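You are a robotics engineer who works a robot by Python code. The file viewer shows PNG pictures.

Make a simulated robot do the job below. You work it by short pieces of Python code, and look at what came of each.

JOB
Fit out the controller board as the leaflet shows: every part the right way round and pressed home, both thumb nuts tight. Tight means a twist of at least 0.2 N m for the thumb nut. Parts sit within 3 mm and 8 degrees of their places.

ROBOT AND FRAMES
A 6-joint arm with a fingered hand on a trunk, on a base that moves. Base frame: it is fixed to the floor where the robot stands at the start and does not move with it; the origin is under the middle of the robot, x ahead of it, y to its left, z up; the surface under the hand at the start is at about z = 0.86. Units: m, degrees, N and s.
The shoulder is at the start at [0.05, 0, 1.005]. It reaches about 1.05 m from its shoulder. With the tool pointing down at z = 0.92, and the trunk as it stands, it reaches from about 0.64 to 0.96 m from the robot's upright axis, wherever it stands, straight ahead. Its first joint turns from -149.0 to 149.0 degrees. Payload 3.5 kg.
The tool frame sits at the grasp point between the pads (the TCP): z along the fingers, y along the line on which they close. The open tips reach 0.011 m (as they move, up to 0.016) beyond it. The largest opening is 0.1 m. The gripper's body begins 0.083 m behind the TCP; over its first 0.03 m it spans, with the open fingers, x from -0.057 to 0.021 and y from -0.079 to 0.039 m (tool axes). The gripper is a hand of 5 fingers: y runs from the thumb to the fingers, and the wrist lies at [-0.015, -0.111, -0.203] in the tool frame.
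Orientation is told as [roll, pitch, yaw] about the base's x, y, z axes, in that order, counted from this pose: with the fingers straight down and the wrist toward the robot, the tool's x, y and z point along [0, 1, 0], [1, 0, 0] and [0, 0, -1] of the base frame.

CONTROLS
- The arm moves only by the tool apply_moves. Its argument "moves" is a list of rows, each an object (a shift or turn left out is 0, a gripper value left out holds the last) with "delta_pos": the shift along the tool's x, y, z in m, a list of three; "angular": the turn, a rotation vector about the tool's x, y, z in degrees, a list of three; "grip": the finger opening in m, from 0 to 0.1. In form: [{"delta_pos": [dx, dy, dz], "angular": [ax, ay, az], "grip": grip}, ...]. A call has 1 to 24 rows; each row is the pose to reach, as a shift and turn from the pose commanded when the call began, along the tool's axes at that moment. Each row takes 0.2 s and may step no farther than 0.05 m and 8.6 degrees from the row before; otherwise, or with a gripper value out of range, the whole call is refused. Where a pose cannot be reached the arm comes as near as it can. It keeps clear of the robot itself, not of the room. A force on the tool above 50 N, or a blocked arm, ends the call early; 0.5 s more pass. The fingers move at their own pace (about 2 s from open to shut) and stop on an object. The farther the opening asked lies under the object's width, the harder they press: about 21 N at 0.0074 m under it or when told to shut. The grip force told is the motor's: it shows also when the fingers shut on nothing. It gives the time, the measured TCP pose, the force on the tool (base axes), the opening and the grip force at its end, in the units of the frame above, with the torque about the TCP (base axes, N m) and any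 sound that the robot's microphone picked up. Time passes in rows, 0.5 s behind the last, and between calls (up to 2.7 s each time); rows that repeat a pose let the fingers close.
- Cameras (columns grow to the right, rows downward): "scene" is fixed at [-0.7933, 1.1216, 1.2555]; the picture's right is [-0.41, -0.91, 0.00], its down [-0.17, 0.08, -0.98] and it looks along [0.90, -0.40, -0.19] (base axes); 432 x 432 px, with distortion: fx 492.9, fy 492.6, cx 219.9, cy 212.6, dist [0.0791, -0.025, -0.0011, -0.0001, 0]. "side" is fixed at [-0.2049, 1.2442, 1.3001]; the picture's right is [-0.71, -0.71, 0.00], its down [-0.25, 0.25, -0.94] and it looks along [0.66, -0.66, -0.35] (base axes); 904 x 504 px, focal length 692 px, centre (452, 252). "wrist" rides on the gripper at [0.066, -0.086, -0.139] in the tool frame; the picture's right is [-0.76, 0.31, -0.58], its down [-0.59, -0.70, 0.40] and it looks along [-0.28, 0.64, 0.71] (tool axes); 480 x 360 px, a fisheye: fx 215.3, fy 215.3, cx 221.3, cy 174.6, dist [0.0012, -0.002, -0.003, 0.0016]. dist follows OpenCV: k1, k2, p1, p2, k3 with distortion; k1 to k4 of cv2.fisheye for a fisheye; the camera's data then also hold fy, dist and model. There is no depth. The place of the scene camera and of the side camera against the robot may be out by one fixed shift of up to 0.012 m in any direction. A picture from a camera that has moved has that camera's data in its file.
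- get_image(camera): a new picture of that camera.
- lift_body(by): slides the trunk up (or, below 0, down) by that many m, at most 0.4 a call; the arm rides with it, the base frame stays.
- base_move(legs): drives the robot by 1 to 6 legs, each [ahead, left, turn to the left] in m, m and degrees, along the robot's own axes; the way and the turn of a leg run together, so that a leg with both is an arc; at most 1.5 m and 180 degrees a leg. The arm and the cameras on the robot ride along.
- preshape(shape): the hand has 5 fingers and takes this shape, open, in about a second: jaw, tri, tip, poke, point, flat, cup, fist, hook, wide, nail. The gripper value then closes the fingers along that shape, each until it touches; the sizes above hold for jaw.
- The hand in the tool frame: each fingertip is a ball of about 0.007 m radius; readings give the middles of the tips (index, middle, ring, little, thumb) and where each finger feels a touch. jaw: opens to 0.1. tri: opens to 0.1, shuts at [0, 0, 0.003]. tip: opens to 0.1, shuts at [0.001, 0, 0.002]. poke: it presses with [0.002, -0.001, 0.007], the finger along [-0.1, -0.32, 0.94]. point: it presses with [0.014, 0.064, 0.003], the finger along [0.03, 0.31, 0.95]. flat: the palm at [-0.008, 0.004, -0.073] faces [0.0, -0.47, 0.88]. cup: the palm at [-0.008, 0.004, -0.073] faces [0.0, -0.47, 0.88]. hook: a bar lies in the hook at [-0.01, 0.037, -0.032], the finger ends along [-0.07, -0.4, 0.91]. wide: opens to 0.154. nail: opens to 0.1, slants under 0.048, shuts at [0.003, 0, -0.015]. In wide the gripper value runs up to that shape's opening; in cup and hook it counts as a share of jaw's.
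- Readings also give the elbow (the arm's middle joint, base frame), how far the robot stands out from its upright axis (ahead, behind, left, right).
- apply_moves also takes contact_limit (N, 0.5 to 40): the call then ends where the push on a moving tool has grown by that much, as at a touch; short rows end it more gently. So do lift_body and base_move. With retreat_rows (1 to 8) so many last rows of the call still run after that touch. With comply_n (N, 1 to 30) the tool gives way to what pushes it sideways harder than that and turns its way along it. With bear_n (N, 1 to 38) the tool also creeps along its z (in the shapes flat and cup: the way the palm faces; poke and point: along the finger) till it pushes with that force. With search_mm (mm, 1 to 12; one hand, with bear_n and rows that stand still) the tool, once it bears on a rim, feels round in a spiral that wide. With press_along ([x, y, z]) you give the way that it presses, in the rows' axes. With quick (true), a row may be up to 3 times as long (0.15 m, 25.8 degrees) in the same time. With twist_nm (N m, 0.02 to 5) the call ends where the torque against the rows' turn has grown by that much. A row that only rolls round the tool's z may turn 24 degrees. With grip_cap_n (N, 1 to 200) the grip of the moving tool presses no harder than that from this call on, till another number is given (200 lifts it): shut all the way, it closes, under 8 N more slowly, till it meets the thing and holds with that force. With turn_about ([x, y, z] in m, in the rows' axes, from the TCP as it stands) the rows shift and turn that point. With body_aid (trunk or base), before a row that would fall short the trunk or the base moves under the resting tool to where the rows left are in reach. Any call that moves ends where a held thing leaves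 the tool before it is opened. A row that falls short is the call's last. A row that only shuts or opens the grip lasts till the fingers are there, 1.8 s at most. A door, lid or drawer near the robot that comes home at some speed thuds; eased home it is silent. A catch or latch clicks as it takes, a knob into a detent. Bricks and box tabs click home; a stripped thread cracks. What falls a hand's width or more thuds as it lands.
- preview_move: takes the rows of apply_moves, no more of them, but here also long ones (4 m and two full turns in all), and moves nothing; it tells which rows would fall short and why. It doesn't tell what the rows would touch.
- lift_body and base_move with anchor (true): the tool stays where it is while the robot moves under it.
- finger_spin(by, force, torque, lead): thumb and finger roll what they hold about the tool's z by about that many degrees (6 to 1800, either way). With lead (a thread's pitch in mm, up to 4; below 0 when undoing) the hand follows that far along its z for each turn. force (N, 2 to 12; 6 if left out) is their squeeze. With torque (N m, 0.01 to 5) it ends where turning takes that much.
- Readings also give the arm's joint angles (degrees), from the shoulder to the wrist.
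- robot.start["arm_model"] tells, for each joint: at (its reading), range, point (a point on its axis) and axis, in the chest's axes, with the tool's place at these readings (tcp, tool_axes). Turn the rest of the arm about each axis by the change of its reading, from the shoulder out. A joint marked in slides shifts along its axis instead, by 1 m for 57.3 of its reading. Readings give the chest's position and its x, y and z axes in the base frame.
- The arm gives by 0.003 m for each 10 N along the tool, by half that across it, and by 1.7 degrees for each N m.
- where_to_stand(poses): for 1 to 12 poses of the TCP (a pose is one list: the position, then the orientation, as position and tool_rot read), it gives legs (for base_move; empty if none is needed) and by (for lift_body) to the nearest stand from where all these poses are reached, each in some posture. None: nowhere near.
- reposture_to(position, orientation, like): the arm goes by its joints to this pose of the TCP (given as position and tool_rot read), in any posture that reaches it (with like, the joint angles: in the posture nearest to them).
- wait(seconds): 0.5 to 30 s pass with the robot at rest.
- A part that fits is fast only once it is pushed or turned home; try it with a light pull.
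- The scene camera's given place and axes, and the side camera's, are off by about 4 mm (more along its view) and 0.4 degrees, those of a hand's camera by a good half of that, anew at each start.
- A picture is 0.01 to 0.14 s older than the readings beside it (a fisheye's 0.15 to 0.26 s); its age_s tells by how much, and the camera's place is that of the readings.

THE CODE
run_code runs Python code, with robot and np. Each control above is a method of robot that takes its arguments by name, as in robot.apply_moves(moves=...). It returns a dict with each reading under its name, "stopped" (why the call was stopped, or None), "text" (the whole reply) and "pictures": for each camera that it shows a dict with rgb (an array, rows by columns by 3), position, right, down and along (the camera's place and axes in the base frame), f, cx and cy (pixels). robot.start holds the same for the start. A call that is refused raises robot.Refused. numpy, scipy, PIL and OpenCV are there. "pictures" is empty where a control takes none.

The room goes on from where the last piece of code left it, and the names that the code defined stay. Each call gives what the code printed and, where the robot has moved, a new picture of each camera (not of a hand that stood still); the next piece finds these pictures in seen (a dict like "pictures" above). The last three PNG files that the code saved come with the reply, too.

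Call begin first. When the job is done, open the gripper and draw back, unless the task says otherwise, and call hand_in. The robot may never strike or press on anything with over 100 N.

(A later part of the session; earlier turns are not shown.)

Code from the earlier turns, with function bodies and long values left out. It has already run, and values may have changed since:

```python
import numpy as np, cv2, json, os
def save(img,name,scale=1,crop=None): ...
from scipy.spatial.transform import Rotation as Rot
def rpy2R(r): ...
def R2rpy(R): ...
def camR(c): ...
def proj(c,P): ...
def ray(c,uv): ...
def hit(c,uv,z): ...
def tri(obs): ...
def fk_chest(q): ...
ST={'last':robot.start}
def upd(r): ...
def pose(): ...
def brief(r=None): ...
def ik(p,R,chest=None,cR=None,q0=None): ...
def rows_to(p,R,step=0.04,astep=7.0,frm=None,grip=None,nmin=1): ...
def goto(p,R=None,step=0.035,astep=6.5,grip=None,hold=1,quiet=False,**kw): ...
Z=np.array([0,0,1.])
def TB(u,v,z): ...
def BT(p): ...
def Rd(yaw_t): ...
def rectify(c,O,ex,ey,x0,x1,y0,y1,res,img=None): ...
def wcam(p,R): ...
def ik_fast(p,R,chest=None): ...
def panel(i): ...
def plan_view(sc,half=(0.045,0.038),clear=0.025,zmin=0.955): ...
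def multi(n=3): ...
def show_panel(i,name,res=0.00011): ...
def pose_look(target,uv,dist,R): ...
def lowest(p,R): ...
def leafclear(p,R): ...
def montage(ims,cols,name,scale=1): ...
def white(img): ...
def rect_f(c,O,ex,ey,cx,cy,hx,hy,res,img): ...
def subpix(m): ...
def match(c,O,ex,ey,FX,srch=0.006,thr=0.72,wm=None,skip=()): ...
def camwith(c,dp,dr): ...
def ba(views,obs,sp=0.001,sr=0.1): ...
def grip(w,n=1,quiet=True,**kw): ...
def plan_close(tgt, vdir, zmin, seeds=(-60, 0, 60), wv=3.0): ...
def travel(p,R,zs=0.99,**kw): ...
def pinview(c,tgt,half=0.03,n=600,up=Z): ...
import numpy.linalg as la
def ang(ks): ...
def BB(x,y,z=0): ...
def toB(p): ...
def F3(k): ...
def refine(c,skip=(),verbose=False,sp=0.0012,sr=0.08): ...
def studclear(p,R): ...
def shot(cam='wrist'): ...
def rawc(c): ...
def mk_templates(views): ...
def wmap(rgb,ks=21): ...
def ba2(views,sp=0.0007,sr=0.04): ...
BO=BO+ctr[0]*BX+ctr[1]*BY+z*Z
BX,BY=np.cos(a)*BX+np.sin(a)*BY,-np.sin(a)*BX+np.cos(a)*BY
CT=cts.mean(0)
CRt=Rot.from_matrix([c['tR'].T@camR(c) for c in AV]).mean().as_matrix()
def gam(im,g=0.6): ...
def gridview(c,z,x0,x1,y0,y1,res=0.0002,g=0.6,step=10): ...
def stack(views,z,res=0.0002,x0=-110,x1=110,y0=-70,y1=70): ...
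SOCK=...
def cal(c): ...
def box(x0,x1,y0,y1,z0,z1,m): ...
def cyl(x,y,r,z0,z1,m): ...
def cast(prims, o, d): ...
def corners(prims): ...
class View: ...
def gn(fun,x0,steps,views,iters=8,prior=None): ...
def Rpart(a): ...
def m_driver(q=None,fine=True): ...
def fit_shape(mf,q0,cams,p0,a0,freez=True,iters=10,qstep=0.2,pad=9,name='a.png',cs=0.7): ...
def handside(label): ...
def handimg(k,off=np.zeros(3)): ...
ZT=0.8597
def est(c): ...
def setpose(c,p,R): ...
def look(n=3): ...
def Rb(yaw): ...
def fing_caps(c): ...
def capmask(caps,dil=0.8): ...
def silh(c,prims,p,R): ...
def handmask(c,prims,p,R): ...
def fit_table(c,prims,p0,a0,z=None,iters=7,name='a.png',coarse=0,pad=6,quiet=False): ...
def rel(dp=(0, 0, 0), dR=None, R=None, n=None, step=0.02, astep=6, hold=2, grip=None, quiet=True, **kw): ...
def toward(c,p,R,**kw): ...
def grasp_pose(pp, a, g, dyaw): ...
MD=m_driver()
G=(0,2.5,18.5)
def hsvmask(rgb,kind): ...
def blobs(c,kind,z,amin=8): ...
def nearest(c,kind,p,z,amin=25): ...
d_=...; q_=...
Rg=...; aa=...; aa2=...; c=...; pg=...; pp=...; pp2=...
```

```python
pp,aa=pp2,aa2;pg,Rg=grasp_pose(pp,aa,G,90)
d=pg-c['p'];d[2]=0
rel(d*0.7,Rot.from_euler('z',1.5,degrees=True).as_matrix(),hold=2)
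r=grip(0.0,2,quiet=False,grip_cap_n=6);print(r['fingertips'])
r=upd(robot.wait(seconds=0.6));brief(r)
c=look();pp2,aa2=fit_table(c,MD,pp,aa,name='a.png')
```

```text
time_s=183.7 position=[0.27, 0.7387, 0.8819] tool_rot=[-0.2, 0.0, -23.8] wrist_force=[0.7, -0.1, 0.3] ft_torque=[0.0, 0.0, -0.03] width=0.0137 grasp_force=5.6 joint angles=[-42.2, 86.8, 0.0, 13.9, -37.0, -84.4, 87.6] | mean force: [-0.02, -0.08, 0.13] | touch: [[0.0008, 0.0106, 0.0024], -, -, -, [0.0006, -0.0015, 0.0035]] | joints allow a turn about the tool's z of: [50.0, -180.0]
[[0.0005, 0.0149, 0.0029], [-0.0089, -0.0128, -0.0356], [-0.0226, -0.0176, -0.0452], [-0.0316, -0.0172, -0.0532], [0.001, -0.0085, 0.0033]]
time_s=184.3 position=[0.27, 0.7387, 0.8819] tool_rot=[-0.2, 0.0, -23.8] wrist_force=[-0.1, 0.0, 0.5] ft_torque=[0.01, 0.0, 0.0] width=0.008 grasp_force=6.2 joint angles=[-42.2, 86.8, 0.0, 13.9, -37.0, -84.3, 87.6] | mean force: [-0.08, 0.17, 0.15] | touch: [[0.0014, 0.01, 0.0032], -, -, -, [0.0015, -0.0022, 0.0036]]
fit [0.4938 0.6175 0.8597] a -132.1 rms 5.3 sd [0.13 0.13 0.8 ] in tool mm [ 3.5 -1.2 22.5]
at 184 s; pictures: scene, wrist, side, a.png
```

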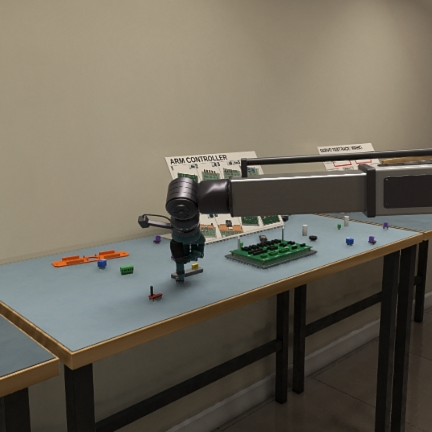

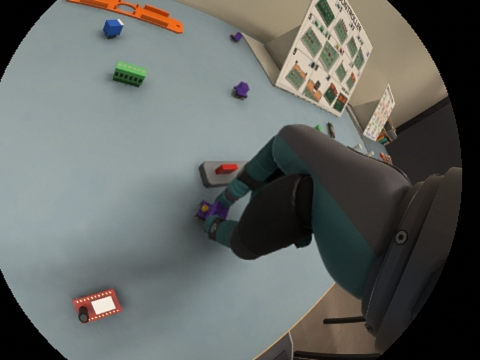

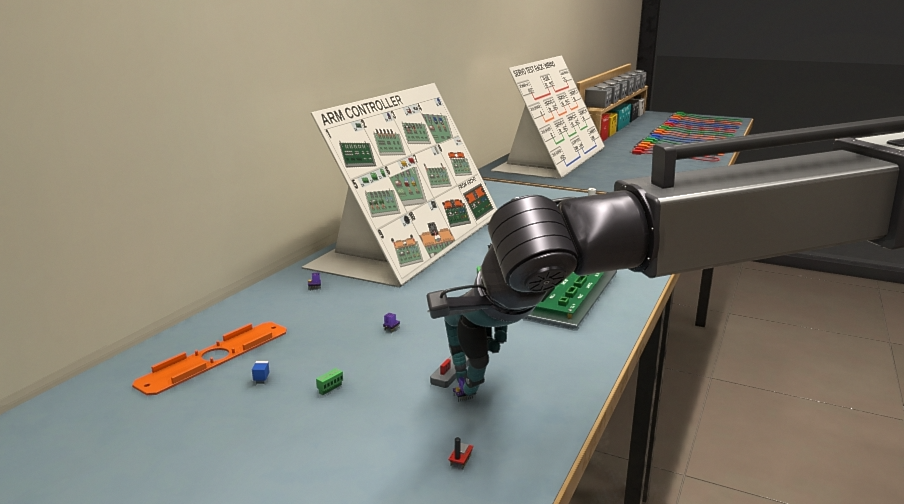

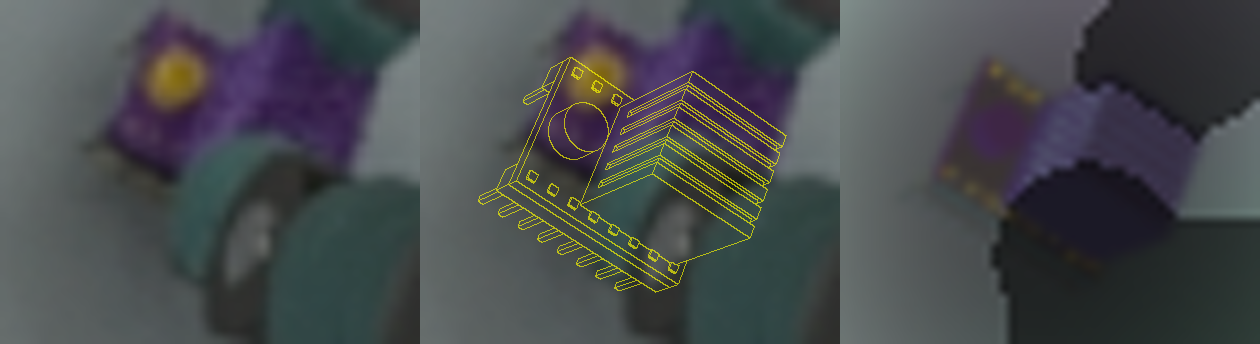

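```python
def fing_caps(c):
    sh=c['rd']['shape'];ft=np.array(c['rd']['fingertips'])*1000
    yi=ft[0,1];yt=ft[4,1]
    th=[([0,yt,3],[0,yt-14,-13],8.0),([0,yt-14,-13],[0,yt-14,-13.1],10.0),([0,yt-14,-13],[0,0.6*yt-27.5,-47],10.5)]
    if sh=='tri': ix=[([sx*8.7,y_,3],[sx*8.7,y_+11,-29],7.5) for sx,y_ in((1,yi),(-1,ft[1,1]))]
    else: ix=[([0,yi,3],[0,yi+8,-30],7.5)]
    return th,ix
print(ST['last'].get('touch'),ST['last']['fingertips'])
pp2,aa2=fit_table(c,MD,pp+0.004*c['R'][:,1],aa,name='a.png',coarse=2)
r=grip(0.0,2,quiet=False,grip_cap_n=14);r=upd(robot.wait(seconds=0.8));brief(r);print(r['fingertips'])
c=look();pp2,aa2=fit_table(c,MD,pp2,aa2,name='b.png',coarse=2)
```

```text
[[0.0014, 0.01, 0.0032], None, None, None, [0.0015, -0.0022, 0.0036]] [[0.0008, 0.0142, 0.0024], [-0.0092, -0.0139, -0.0396], [-0.0232, -0.0199, -0.0522], [-0.0318, -0.0186, -0.0614], [0.001, -0.0085, 0.0033]]
fit [0.4987 0.6138 0.8597] a -131.6 rms 3.7 sd [0.08 0.07 0.52] in tool mm [ 4.1  4.9 22.5]
time_s=185.1 position=[0.27, 0.7387, 0.8819] tool_rot=[-0.2, 0.0, -23.8] wrist_force=[-0.1, 0.2, 0.9] ft_torque=[0.02, -0.05, 0.01] width=0.0068 grasp_force=14.5 joint angles=[-42.2, 86.8, 0.0, 13.9, -37.0, -84.3, 87.6] | mean force: [-0.35, 0.11, 0.42] | touch: [[0.0015, 0.0106, 0.0034], -, -, -, [-0.0002, -0.0022, 0.0024]] | joints allow a turn about the tool's z of: [50.0, -180.0]
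time_s=185.9 position=[0.27, 0.7387, 0.8819] tool_rot=[-0.2, 0.0, -23.8] wrist_force=[0.1, -0.2, 0.1] ft_torque=[0.01, 0.0, 0.01] width=0.0124 grasp_force=13.9 joint angles=[-42.2, 86.8, 0.0, 13.9, -37.0, -84.3, 87.6] | mean force: [0.23, -0.11, -0.18] | touch: [[0.0026, 0.0093, 0.0029], -, -, -, [0.0016, -0.0014, 0.0033]]
[[0.004, 0.0141, 0.0034], [-0.0083, -0.015, -0.0496], [-0.0235, -0.0193, -0.0553], [-0.0321, -0.0173, -0.0634], [-0.0007, -0.0068, 0.0025]]
fit [0.4979 0.6137 0.8597] a -113.4 rms 3.9 sd [0.06 0.08 0.48] in tool mm [ 3.5  4.4 22.5]
at 186 s; pictures: scene, wrist, side, a.png, b.png
```

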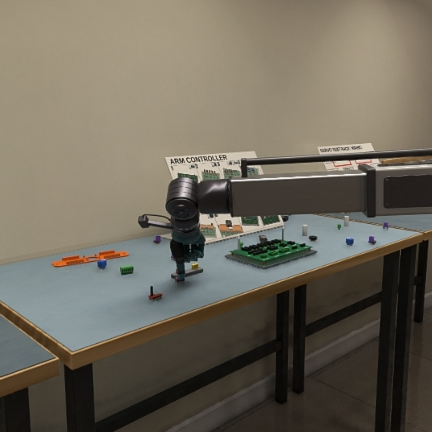

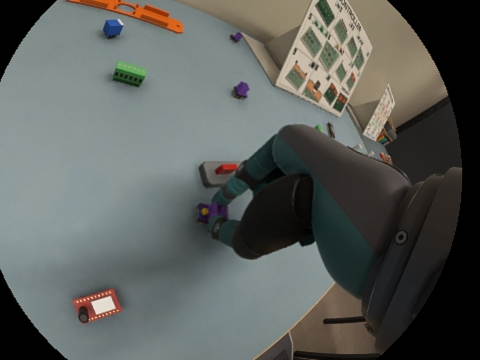

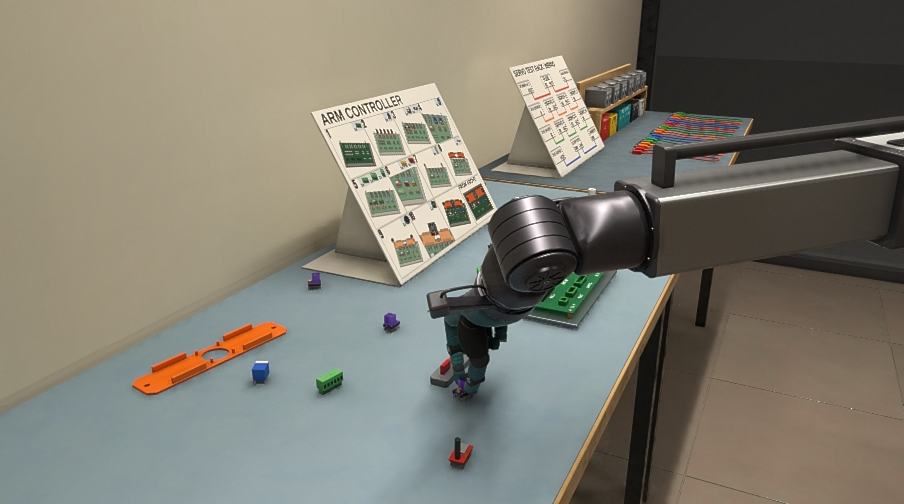

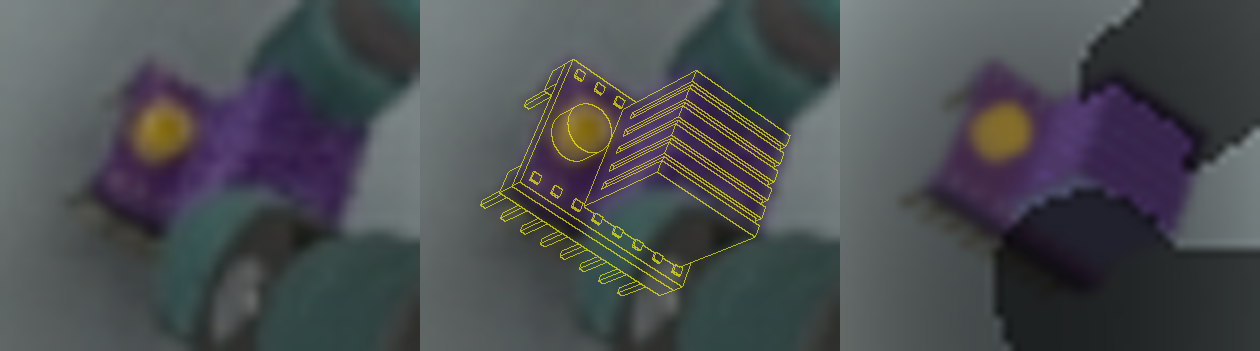

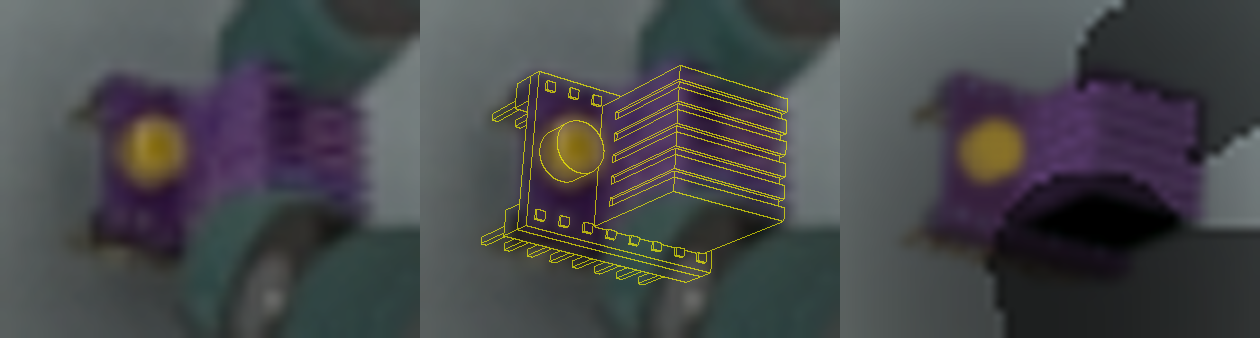

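```python
def tips():
    r=ST['last'];ft=np.array(r['fingertips'])*1000;tc=r.get('touch')
    print('  w',r['width'],'F',r['grasp_force'],'idx',ft[0].round(1),'mid',ft[1].round(1),'th',ft[4].round(1),'touch',None if tc is None else [None if x is None else (np.array(x)*1000).round(1).tolist() for x in tc])
r=grip(0.0,3,grip_cap_n=6);r=upd(robot.wait(seconds=0.6));tips()
c=look();pp2,aa2=fit_table(c,MD,pp2,aa2-8,name='a.png',coarse=2)
for wd in(0.016,0.020,0.026):
    r=grip(wd,2);r=upd(robot.wait(seconds=0.6));tips()
c=look();pp2,aa2=fit_table(c,MD,pp2,aa2,name='b.png',coarse=2)
```

```text
w 0.0068 F 6.0 idx [ 0.5 14.7  3.2] mid [ -8.3 -15.  -49.6] th [ 2.5 -8.2  3.7] touch [[1.0, 9.6, 4.0], None, None, None, [1.8, -1.5, 2.5]]
fit [0.4998 0.6134 0.8597] a -136.6 rms 4.5 sd [0.08 0.08 0.55] in tool mm [ 4.6  6.  22.5]
  w 0.0155 F 0.2 idx [ 0.5 14.7  3.2] mid [ -8.5 -11.6 -32.8] th [ -0.1 -16.7   2.9] touch None
  w 0.0251 F 0.1 idx [ 1.2 16.9  2.9] mid [ -9.2 -12.2 -31.9] th [  0.7 -18.9   2.6] touch None
  w 0.025 F 0.0 idx [ 0.  19.9  3.8] mid [ -9.  -12.3 -32.7] th [  0.4 -21.2   3.8] touch None
fit [0.4985 0.6148 0.8597] a -136.4 rms 3.5 sd [0.05 0.06 0.35] in tool mm [ 4.7  4.1 22.5]
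at 193 s; pictures: scene, wrist, side, a.png, b.png
```

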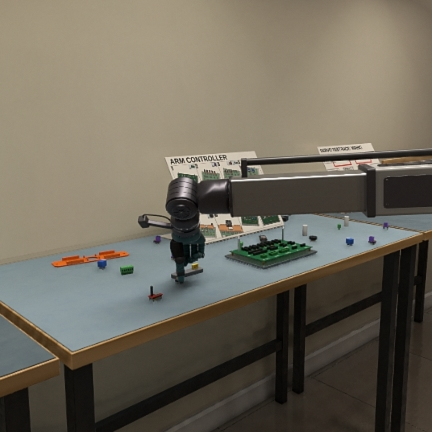

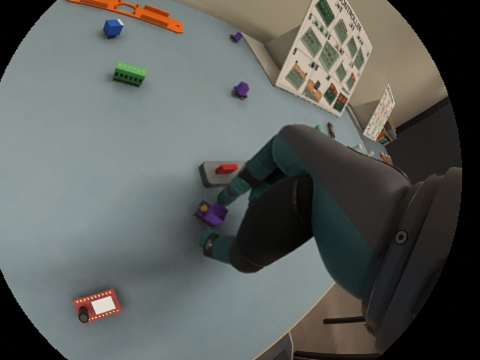

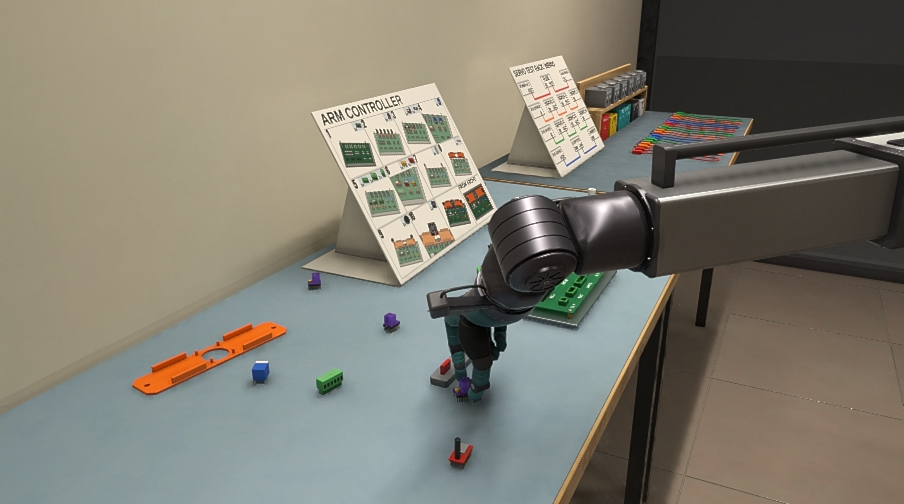

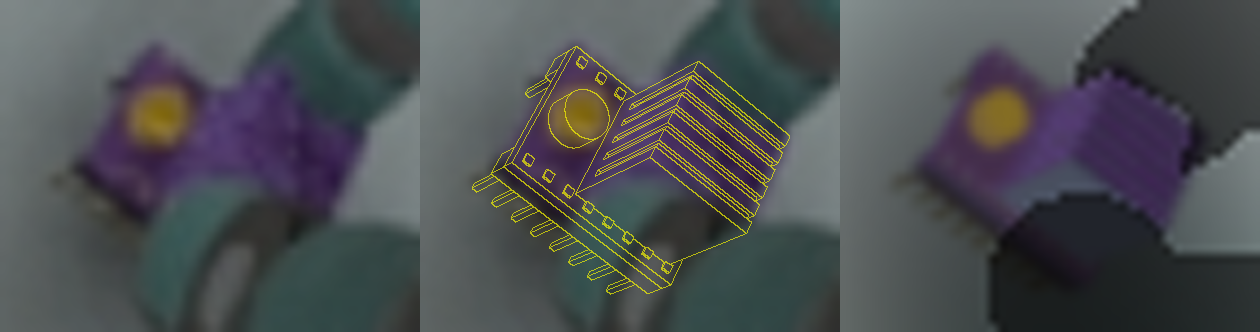

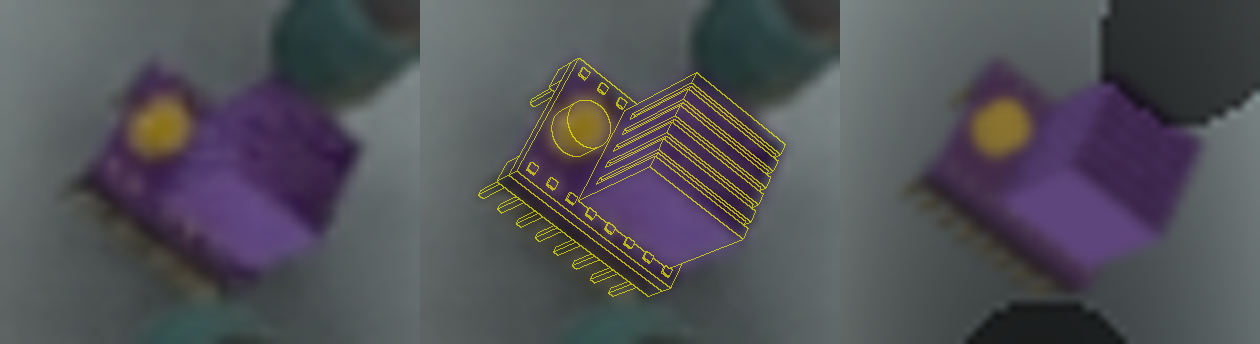

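```python
def fit6(c,prims,p0,R0_,name='a.png',iters=8,st=4.0,sz=1.0,quiet=False,pad=6,zref=None,mask=None):
    # full pose; weak priors on tilt (deg) and height (mm). pivot = TCP
    p0=np.array(p0,float);R1=R0_;zr=p0[2] if zref is None else zref
    for rep in range(2):
        v=View(c,prims,p0,R1,pad=pad,mask=handmask(c,prims,p0,R1) if mask is None else mask)
        piv=p0+R1@corners(prims).mean(0)/1000
        def unp(x):
            dR=Rot.from_rotvec(x[3:],degrees=True).as_matrix();return piv+dR@(p0-piv)+x[:3]/1000,dR@R1
        def prior(x):
            p,R=unp(x);return np.r_[np.degrees(R[:2,2])/st*16,(p[2]-zr)*1000/sz*16]
        x,rms,sd=gn(lambda x:v.resid(prims,*unp(x)),np.zeros(6),[0.3,0.3,0.3,1.2,1.2,1.2],[v],iters,prior)
        p0,R1=unp(x)
        if np.abs(x[:3]).max()<0.7 and np.abs(x[3:]).max()<3: break
    if name: montage(v.show(prims,p0,R1),3,name)
    if not quiet:
        print('fit6 in tool',(c['R'].T@(p0-c['p'])*1000).round(1),'axis in tool deg',np.degrees(c['R'].T@R1[:,2])[:2].round(1),'a',round(yaw_of(R1),1),'rel yaw',round(wrap(tyaw(c['R'])-yaw_of(R1)),1),'rms',round(rms,1),'sd',sd.round(2))
    return p0,R1
def wrap(a): return (a+180)%360-180
def yaw_of(R): return np.degrees(np.arctan2(R[:,0]@BY-R[:,1]@BX,R[:,0]@BX+R[:,1]@BY))
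def tyaw(R): return np.degrees(np.arctan2(-R[:,1]@BX,R[:,1]@BY))
pp,aa=pp2,aa2
def grasp_pose(pp,a,g,dyaw,yc=2.5):
    R=Rb(a+dyaw);return pp+Rpart(a)@np.array(g)/1000-R@np.array([0.001,yc/1000,0.0031]),R
pg,Rg=grasp_pose(pp,aa,G,90)
toward(c,pg,Rg,hold=3)
c=look();fit6(c,MD,pp,Rpart(aa),name='a.png')
for wd,nm in((0.012,None),(0.008,'b.png'),(0.004,'c.png')):
    r=grip(wd,2,grip_cap_n=8);r=upd(robot.wait(seconds=0.8));tips()
    c=look();fit6(c,MD,pp,Rpart(aa),name=nm)
```

```text
fit6 in tool [ 3.5  1.2 20.1] axis in tool deg [2. 1.] a -137.5 rel yaw 91.0 rms 4.1 sd [0.09 0.13 0.18 0.58 0.45 0.43]
  w 0.0123 F 0.0 idx [ 1.3 14.   3. ] mid [ -8.  -11.1 -32.2] th [ -0.1 -14.5   3.4] touch None
fit6 in tool [ 3.8  0.4 20. ] axis in tool deg [1.1 2.7] a -136.6 rel yaw 90.0 rms 3.8 sd [0.11 0.15 0.2  0.69 0.51 0.57]
  w 0.0061 F 2.7 idx [2.  9.5 2. ] mid [ -7.9 -15.2 -47. ] th [  0.4 -12.6   3.2] touch [[1.0, 4.8, 3.0], None, None, None, [0.5, -7.3, 3.3]]
fit6 in tool [ 4.2 -0.6 19.3] axis in tool deg [ 1. 11.] a -142.1 rel yaw 95.6 rms 4.7 sd [0.12 0.16 0.23 0.71 0.53 0.61]
  w 0.0164 F 7.5 idx [ 1.7 11.2  2.5] mid [ -8.6 -14.7 -49.1] th [ -0.1 -11.3   2.8] touch [[0.3, 5.9, 2.6], None, None, None, [0.4, -6.7, 3.0]]
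fit6 in tool [ 3.6  0.3 19.7] axis in tool deg [1.6 2.1] a -136.7 rel yaw 90.2 rms 3.9 sd [0.12 0.17 0.23 0.72 0.62 0.59]
at 200 s; pictures: scene, wrist, side, a.png, b.png, c.png
```

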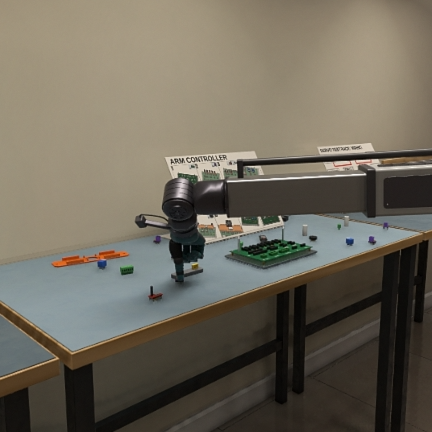

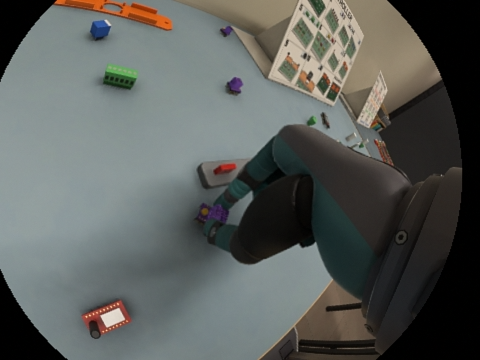

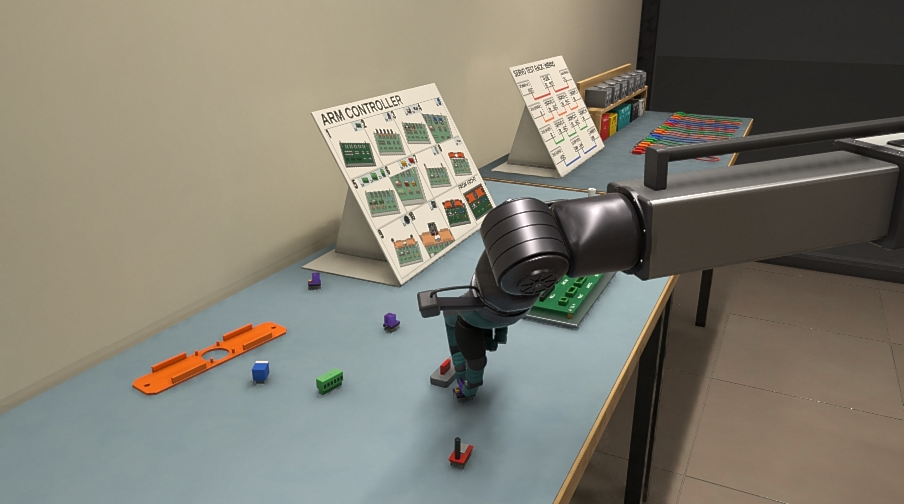

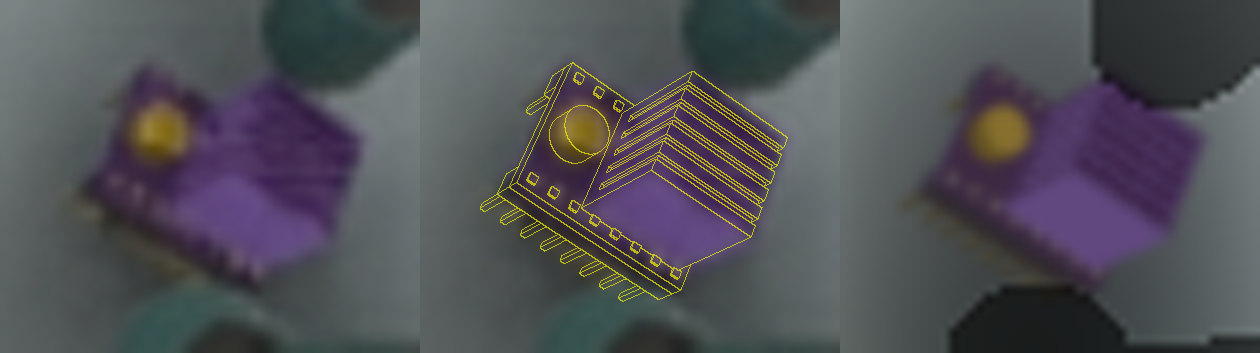

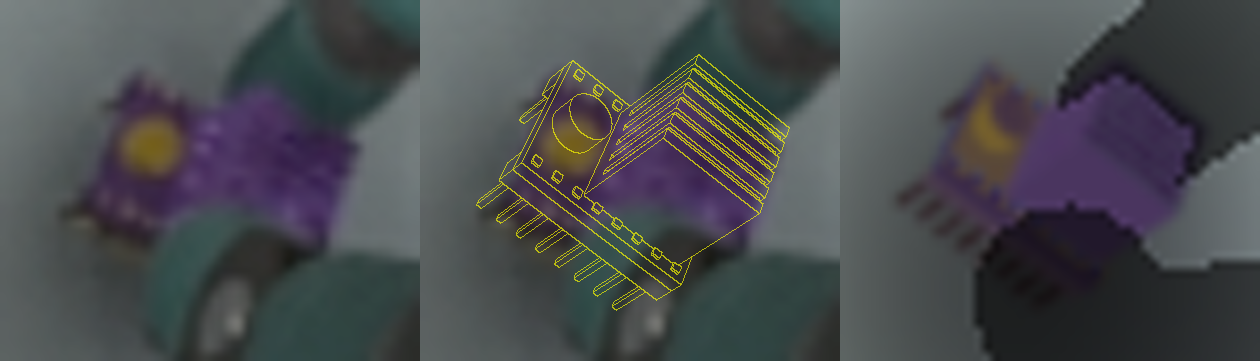

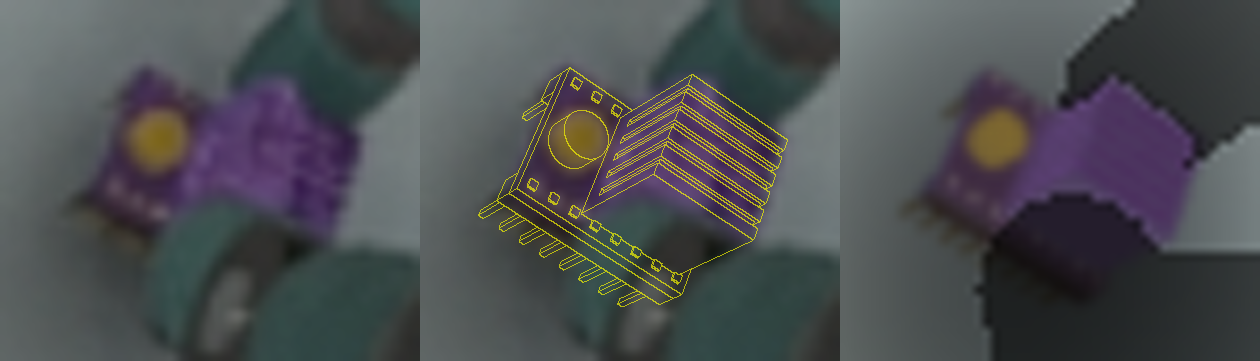

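```python
def coarse6(c,prims,p0,R1,rng=3,angs=(0,),stepm=1.5):
    v=View(c,prims,p0,R1,pad=6+int(rng*1.3),ss=2,mask=handmask(c,prims,p0,R1));best=None
    for da in angs:
        Rr=Rot.from_euler('z',da,degrees=True).as_matrix()@R1
        for dx in np.arange(-rng,rng+.1,stepm):
            for dy in np.arange(-rng,rng+.1,stepm):
                pp=p0+np.array([dx,dy,0])/1000;e=(v.resid(prims,pp,Rr)**2).sum()
                if best is None or e<best[0]: best=(e,pp,Rr)
    return best[1],best[2]
print('height',(c['p'][2]-ZT)*1000)
p6,R6=fit6(c,MD,pp,Rpart(aa),sz=0.1,name=None)
H={'t':c['R'].T@(p6-c['p']),'R':c['R'].T@R6,'M':MD}
def inhand(c,name='a.png',rng=1.5,angs=(0,),st=5,**kw):
    p0=c['p']+c['R']@H['t'];R1=c['R']@H['R'];zr=p0[2]
    if rng: p0,R1=coarse6(c,H['M'],p0,R1,rng,angs)
    p6,R6=fit6(c,H['M'],p0,R1,sz=0.1,st=st,zref=zr,name=name,**kw)
    H['t']=c['R'].T@(p6-c['p']);H['R']=c['R'].T@R6
    return p6,R6
rel([0,0,0.04],step=0.008,hold=3);tips()
c=look(4);inhand(c)
```

```text
height 20.011011932864143
fit6 in tool [ 3.5  0.2 20.1] axis in tool deg [1.2 3.7] a -136.3 rel yaw 89.8 rms 4.0 sd [0.09 0.12 0.09 0.75 0.54 0.58]
  w 0.0087 F 7.9 idx [ 1.  10.3  3.4] mid [ -8.6 -14.7 -49.1] th [ -0.1 -11.3   2.8] touch [[1.5, 7.0, 2.7], None, None, None, [0.6, -4.8, 2.0]]
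fit6 in tool [ 4.4  1.5 20.1] axis in tool deg [-1.  -0.6] a -132.9 rel yaw 86.4 rms 5.3 sd [0.08 0.12 0.12 0.65 0.53 0.52]
at 202 s; pictures: scene, wrist, side, a.png
```

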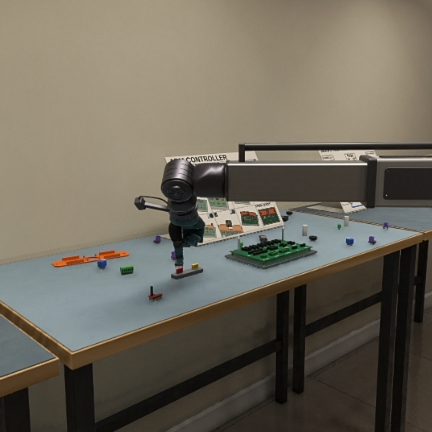

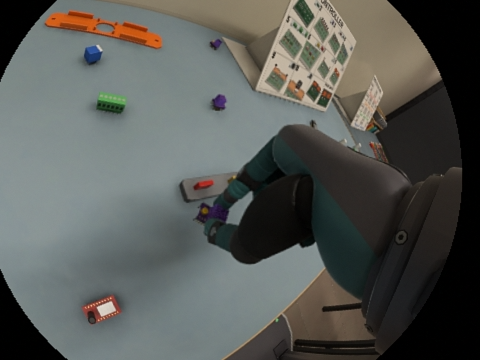

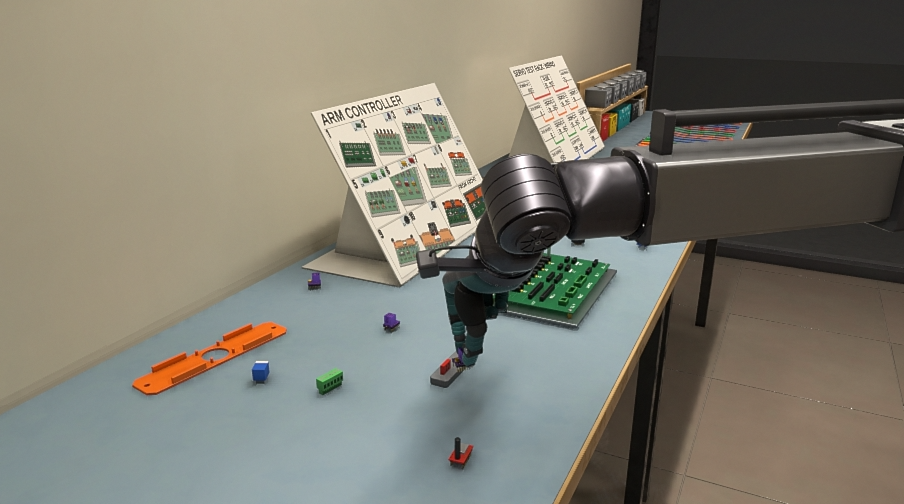

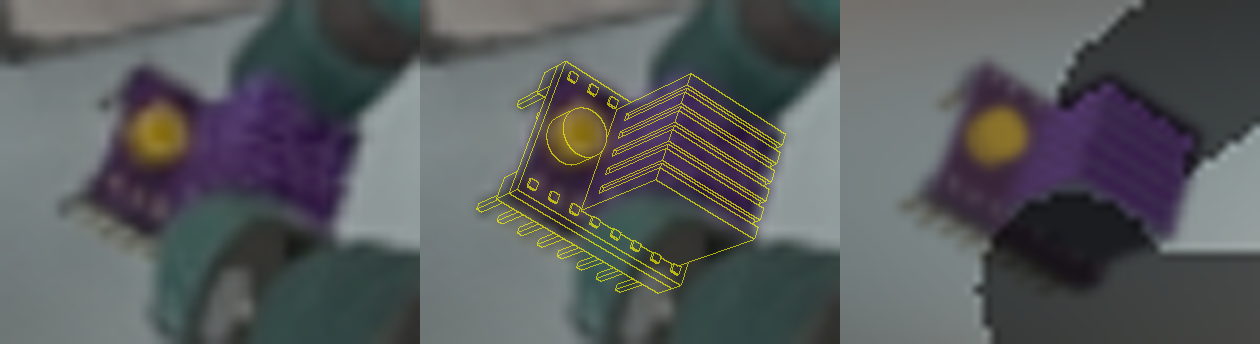

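```python
def fing_caps(c):
    sh=c['rd']['shape'];ft=np.array(c['rd']['fingertips'])*1000
    yi=ft[0,1];yt=ft[4,1]
    th=[([0.8,yt,3],[0.8,yt-14,-13],8.6),([0.5,yt-14,-13],[0.5,yt-14,-13.1],10.0),([0,yt-14,-13],[0,0.6*yt-27.5,-47],10.5)]
    if sh=='tri': ix=[([sx*8.7,y_,3],[sx*8.7,y_+11,-29],7.5) for sx,y_ in((1,yi),(-1,ft[1,1]))]
    else: ix=[([0.8,yi,3],[0.5,yi+8,-30],7.5)]
    return th,ix
rel([0,0,0.06],hold=1)
print(ik(TB(0.56,0.46,0.98),Rb(90)),ik(BB(0,38,40),Rb(90)))
goto(TB(0.60,0.44,0.98),Rb(20),quiet=True,hold=0)
goto(TB(0.59,0.43,0.96),Rb(90),hold=4);tips()
c=look(5);inhand(c)
```

```text
(array([-12.5187,  94.4531,   0.    ,  14.2375,  36.0886, -86.153 , -77.4   ]), np.float64(28.847000768195343)) (array([   2.0491,   89.7452,    0.    ,   12.1559, -323.0231,  -91.0858,  268.1124]), np.float64(-159.02310425823805))
time_s=209.1 position=[0.4227, 0.5972, 0.9599] tool_rot=[0.1, 0.4, 108.9] wrist_force=[-0.9, -0.7, -0.3] ft_torque=[0.01, 0.03, -0.01] width=0.006 grasp_force=5.9 joint angles=[-9.7, 92.9, 0.0, 15.7, 36.3, -86.7, -80.7] | mean force: [-0.35, 0.0, -0.13] | touch: [[0.0012, 0.0062, 0.0029], -, -, -, [0.001, -0.006, 0.0032]] | joints allow a turn about the tool's z of: [190.0, 0.0]
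  w 0.006 F 5.9 idx [1.3 9.7 2.9] mid [ -8.6 -14.7 -49.1] th [  1.2 -11.6   3. ] touch [[1.2, 6.2, 2.9], None, None, None, [1.0, -6.0, 3.2]]
fit6 in tool [ 4.6  0.3 20.2] axis in tool deg [-2.5  0.2] a 2.6 rel yaw 87.5 rms 4.2 sd [0.06 0.1  0.09 0.56 0.44 0.4 ]
at 209 s; pictures: scene, wrist, side, a.png
```

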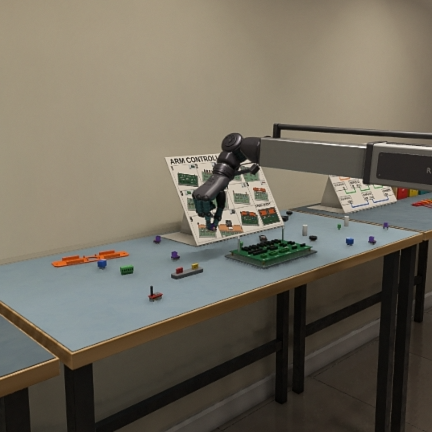

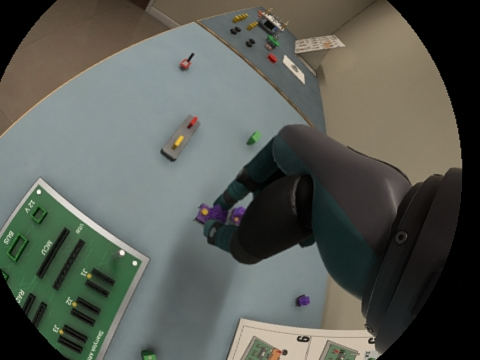

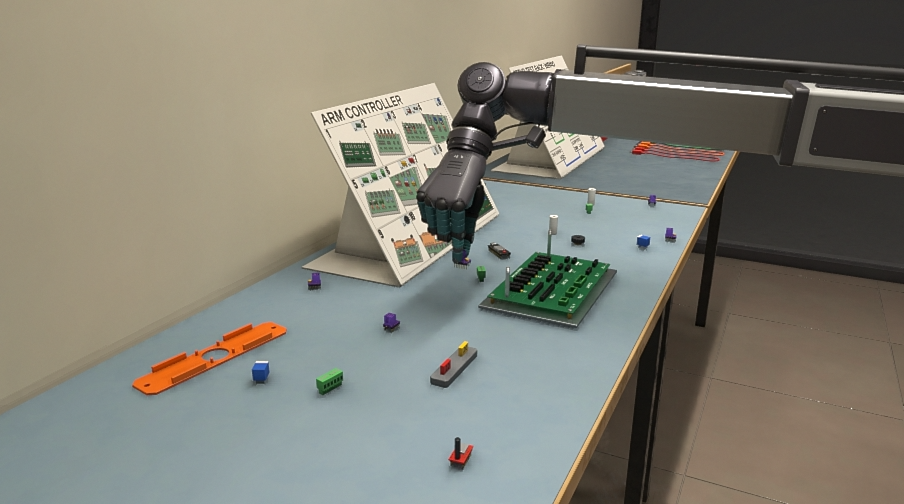

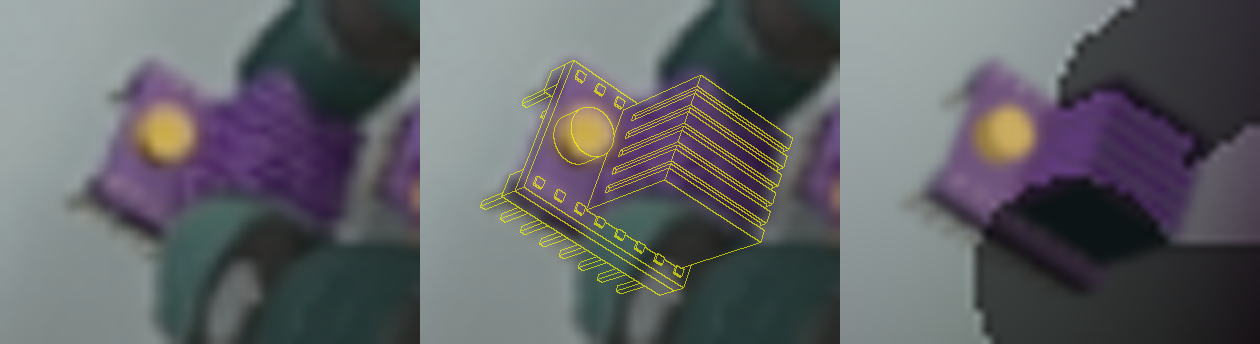

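```python
def lookb(n=3,verbose=False):
    c=look(n);c1=refine(c,verbose=verbose,sp=0.0007,sr=0.05)
    R=camR(c1)@CRt.T;c1['R']=R;c1['p']=c1['position']-R@CT
    return c1
def tool_for(sock,z,a=0,tiltk=0.7,off=(0,0)):
    Rt=Rpart(a)@H['R'].T
    Rv=Rb(tyaw(Rt));Rt=Rot.from_rotvec(tiltk*Rot.from_matrix(Rt@Rv.T).as_rotvec()).as_matrix()@Rv
    xy=SOCK[sock] if isinstance(sock,str) else sock
    return BB(xy[0]+off[0],xy[1]+off[1],z)-Rt@H['t'],Rt
def where(c,lab=''):
    p=c['p']+c['R']@H['t'];R=c['R']@H['R']
    print(lab,'part at',toB(p).round(2),'a',round(yaw_of(R),1),'tilt',np.degrees([R[:,2]@BX,R[:,2]@BY]).round(1));return toB(p)
def overlay(c,prims=None,name='b.png',extra=(),half=45,sc=9,ctr=None):
    prims=H['M'] if prims is None else prims
    p=c['p']+c['R']@H['t'];R=c['R']@H['R'];u0=proj(c,p)[0] if ctr is None else ctr
    X,Y=np.meshgrid(u0[0]+np.arange(-half*sc,half*sc)/sc,u0[1]+np.arange(-half*sc,half*sc)/sc*1.0)
    im=gam(cv2.remap(c['rgb'],X.astype(np.float32),Y.astype(np.float32),cv2.INTER_CUBIC),0.6);raw=im.copy()
    d=ray(c,np.c_[X.ravel(),Y.ravel()])
    for pr,pp_,RR,col in [(prims,p,R,(255,255,0))]+list(extra):
        cl,_=cast(pr,RR.T@(c['position']-pp_)*1000,d@RR);cl=cl.reshape(X.shape)
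        e=np.zeros(cl.shape,bool);e[1:]|=cl[1:]!=cl[:-1];e[:,1:]|=cl[:,1:]!=cl[:,:-1]
        im[e]=(0.4*im[e]+0.6*np.array(col)).astype(np.uint8)
    montage([raw,im],2,name)
def sock_prims():
    Pm=[]
    for k in('J1','J2','J3','J4','J5'):
        x,y=SOCK[k]
        for s_ in(-6.35,6.35): Pm+=[box(x+s_-2.8,x+s_+2.8,y-11.5,y+11.5,0,8,0),box(x+s_-.8,x+s_+.8,y-9.6,y+9.6,7,8.01,1)]
    for k,hl,dy in(('MCU',26.3,8.9),('RADIO',13.8,6.35),('K1',7.2,6),('K2',7.2,6),('10A',9.4,0),('20A',9.4,0)):
        x,y=SOCK[k]
        for s_ in {-dy,dy}: Pm+=[box(x-hl,x+hl,y+s_-2.8,y+s_+2.8,0,8,0),box(x-hl+1.9,x+hl-1.9,y+s_-.8,y+s_+.8,7,8.01,1)]
    for k,hl in(('12V',7),('BUS',12),('LIM',17)):
        x,y=SOCK[k];Pm+=[box(x-hl,x+hl,y-5.5,y+5.5,0,8,0),box(x-hl+2,x+hl-2,y-3.5,y+3.5,7,8.01,1)]
    return Pm
SP=[(sock_prims(),BO,Rpart(0),(0,255,255))]
pt,Rt=tool_for('J3',25)
goto(np.r_[pt[:2],0.975],Rt,quiet=True,hold=2);goto(pt,Rt,step=0.015,hold=3,quiet=True)
c=lookb(verbose=True);where(c)
toward(c,*tool_for('J3',12),step=0.006,hold=3);tips()
c=lookb(4,verbose=True);where(c);overlay(c,extra=SP,half=36)
```

```text
refine n 18 shift [ 0.56 -0.28  0.96] [ 0.01  0.   -0.02] med err 0.09 out []
 part at [ 1.76 38.44 25.55] a 0.1 tilt [-0.6  0.6]
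  w 0.007 F 8.2 idx [ 1.7 10.5  2. ] mid [ -8.6 -14.7 -49.1] th [  0.  -11.3   2. ] touch [[0.4, 5.6, 2.2], None, None, None, [1.0, -6.5, 2.2]]
refine n 18 shift [ 0.51 -0.44  0.92] [-0.02 -0.03  0.  ] med err 0.11 out []
 part at [ 0.61 38.75 11.76] a -0.5 tilt [0.2 0.7]
at 214 s; pictures: scene, wrist, side, b.png
```

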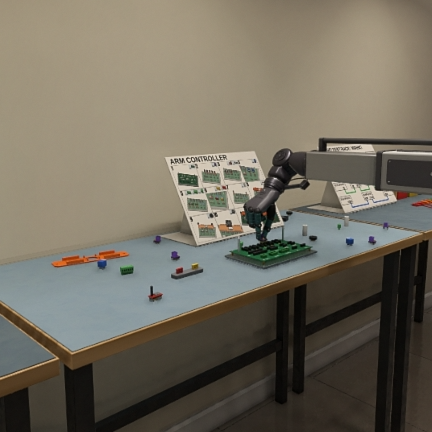

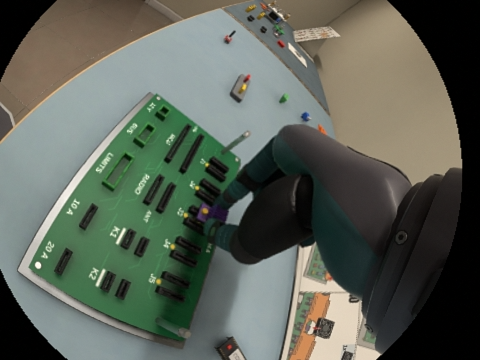

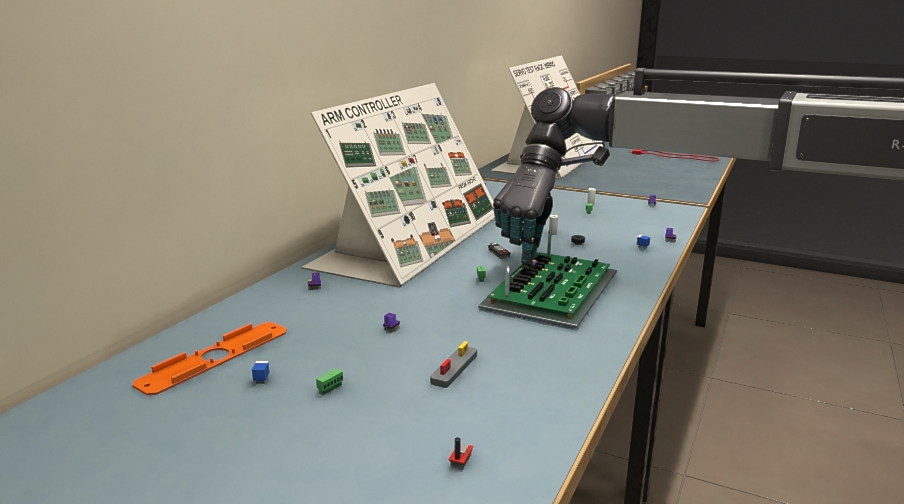

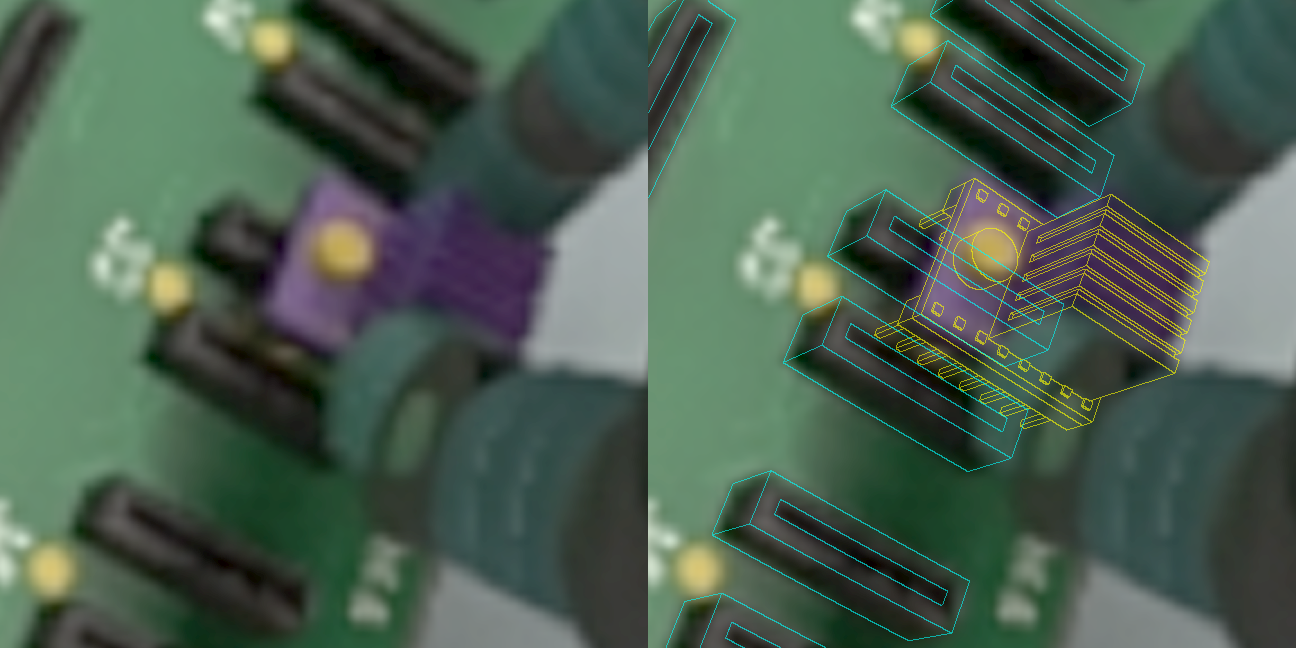

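```python
def tr(c,sock,z,a=0,off=(0,0),gain=1.0,**kw):
    # translate only
    p=c['p']+c['R']@H['t'];xy=SOCK[sock] if isinstance(sock,str) else sock
    d=BB(xy[0]+off[0],xy[1]+off[1],z)-p;d[:2]*=gain
    return rel(d,R=c['R'],**kw)
tr(c,'J3',9.5,hold=3);c=lookb();q=where(c)
if np.hypot(q[0]-0,q[1]-38)>0.45:
    tr(c,'J3',9.2,hold=3);c=lookb();q=where(c)
r=rel([0,0,-0.006],step=0.001,hold=3,contact_limit=3,quiet=False)
c=lookb();where(c);overlay(c,extra=SP,half=36)
```

```text
part at [-0.68 38.03  9.52] a -0.4 tilt [0.2 0.7]
 part at [ 0.18 37.72  9.43] a -0.4 tilt [0.2 0.7]
time_s=217.7 position=[0.4278, 0.4364, 0.9058] tool_rot=[-1.8, -0.5, 105.9] wrist_force=[0.9, 0.0, -0.6] ft_torque=[-0.01, 0.03, 0.0] width=0.0071 grasp_force=7.8 joint angles=[2.4, 88.6, 0.0, 11.7, 37.5, -87.2, -91.7] STOPPED:stopped in row 7: the force on the tool changed by as much as was asked; the commanded pose now lies on the row's line, as far along as the tool got | touch: [[0.0008, 0.0061, 0.0025], -, -, -, [0.0008, -0.0059, 0.0026]] | joints allow a turn about the tool's z of: [210.0, -50.0] | stopped in row 7: the force on the tool changed by as much as was asked; the commanded pose now lies on the row's line, as far along as the tool got
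 part at [-0.01 36.98  5.7 ] a -0.4 tilt [0.2 0.7]
at 218 s; pictures: scene, wrist, side, b.png
```

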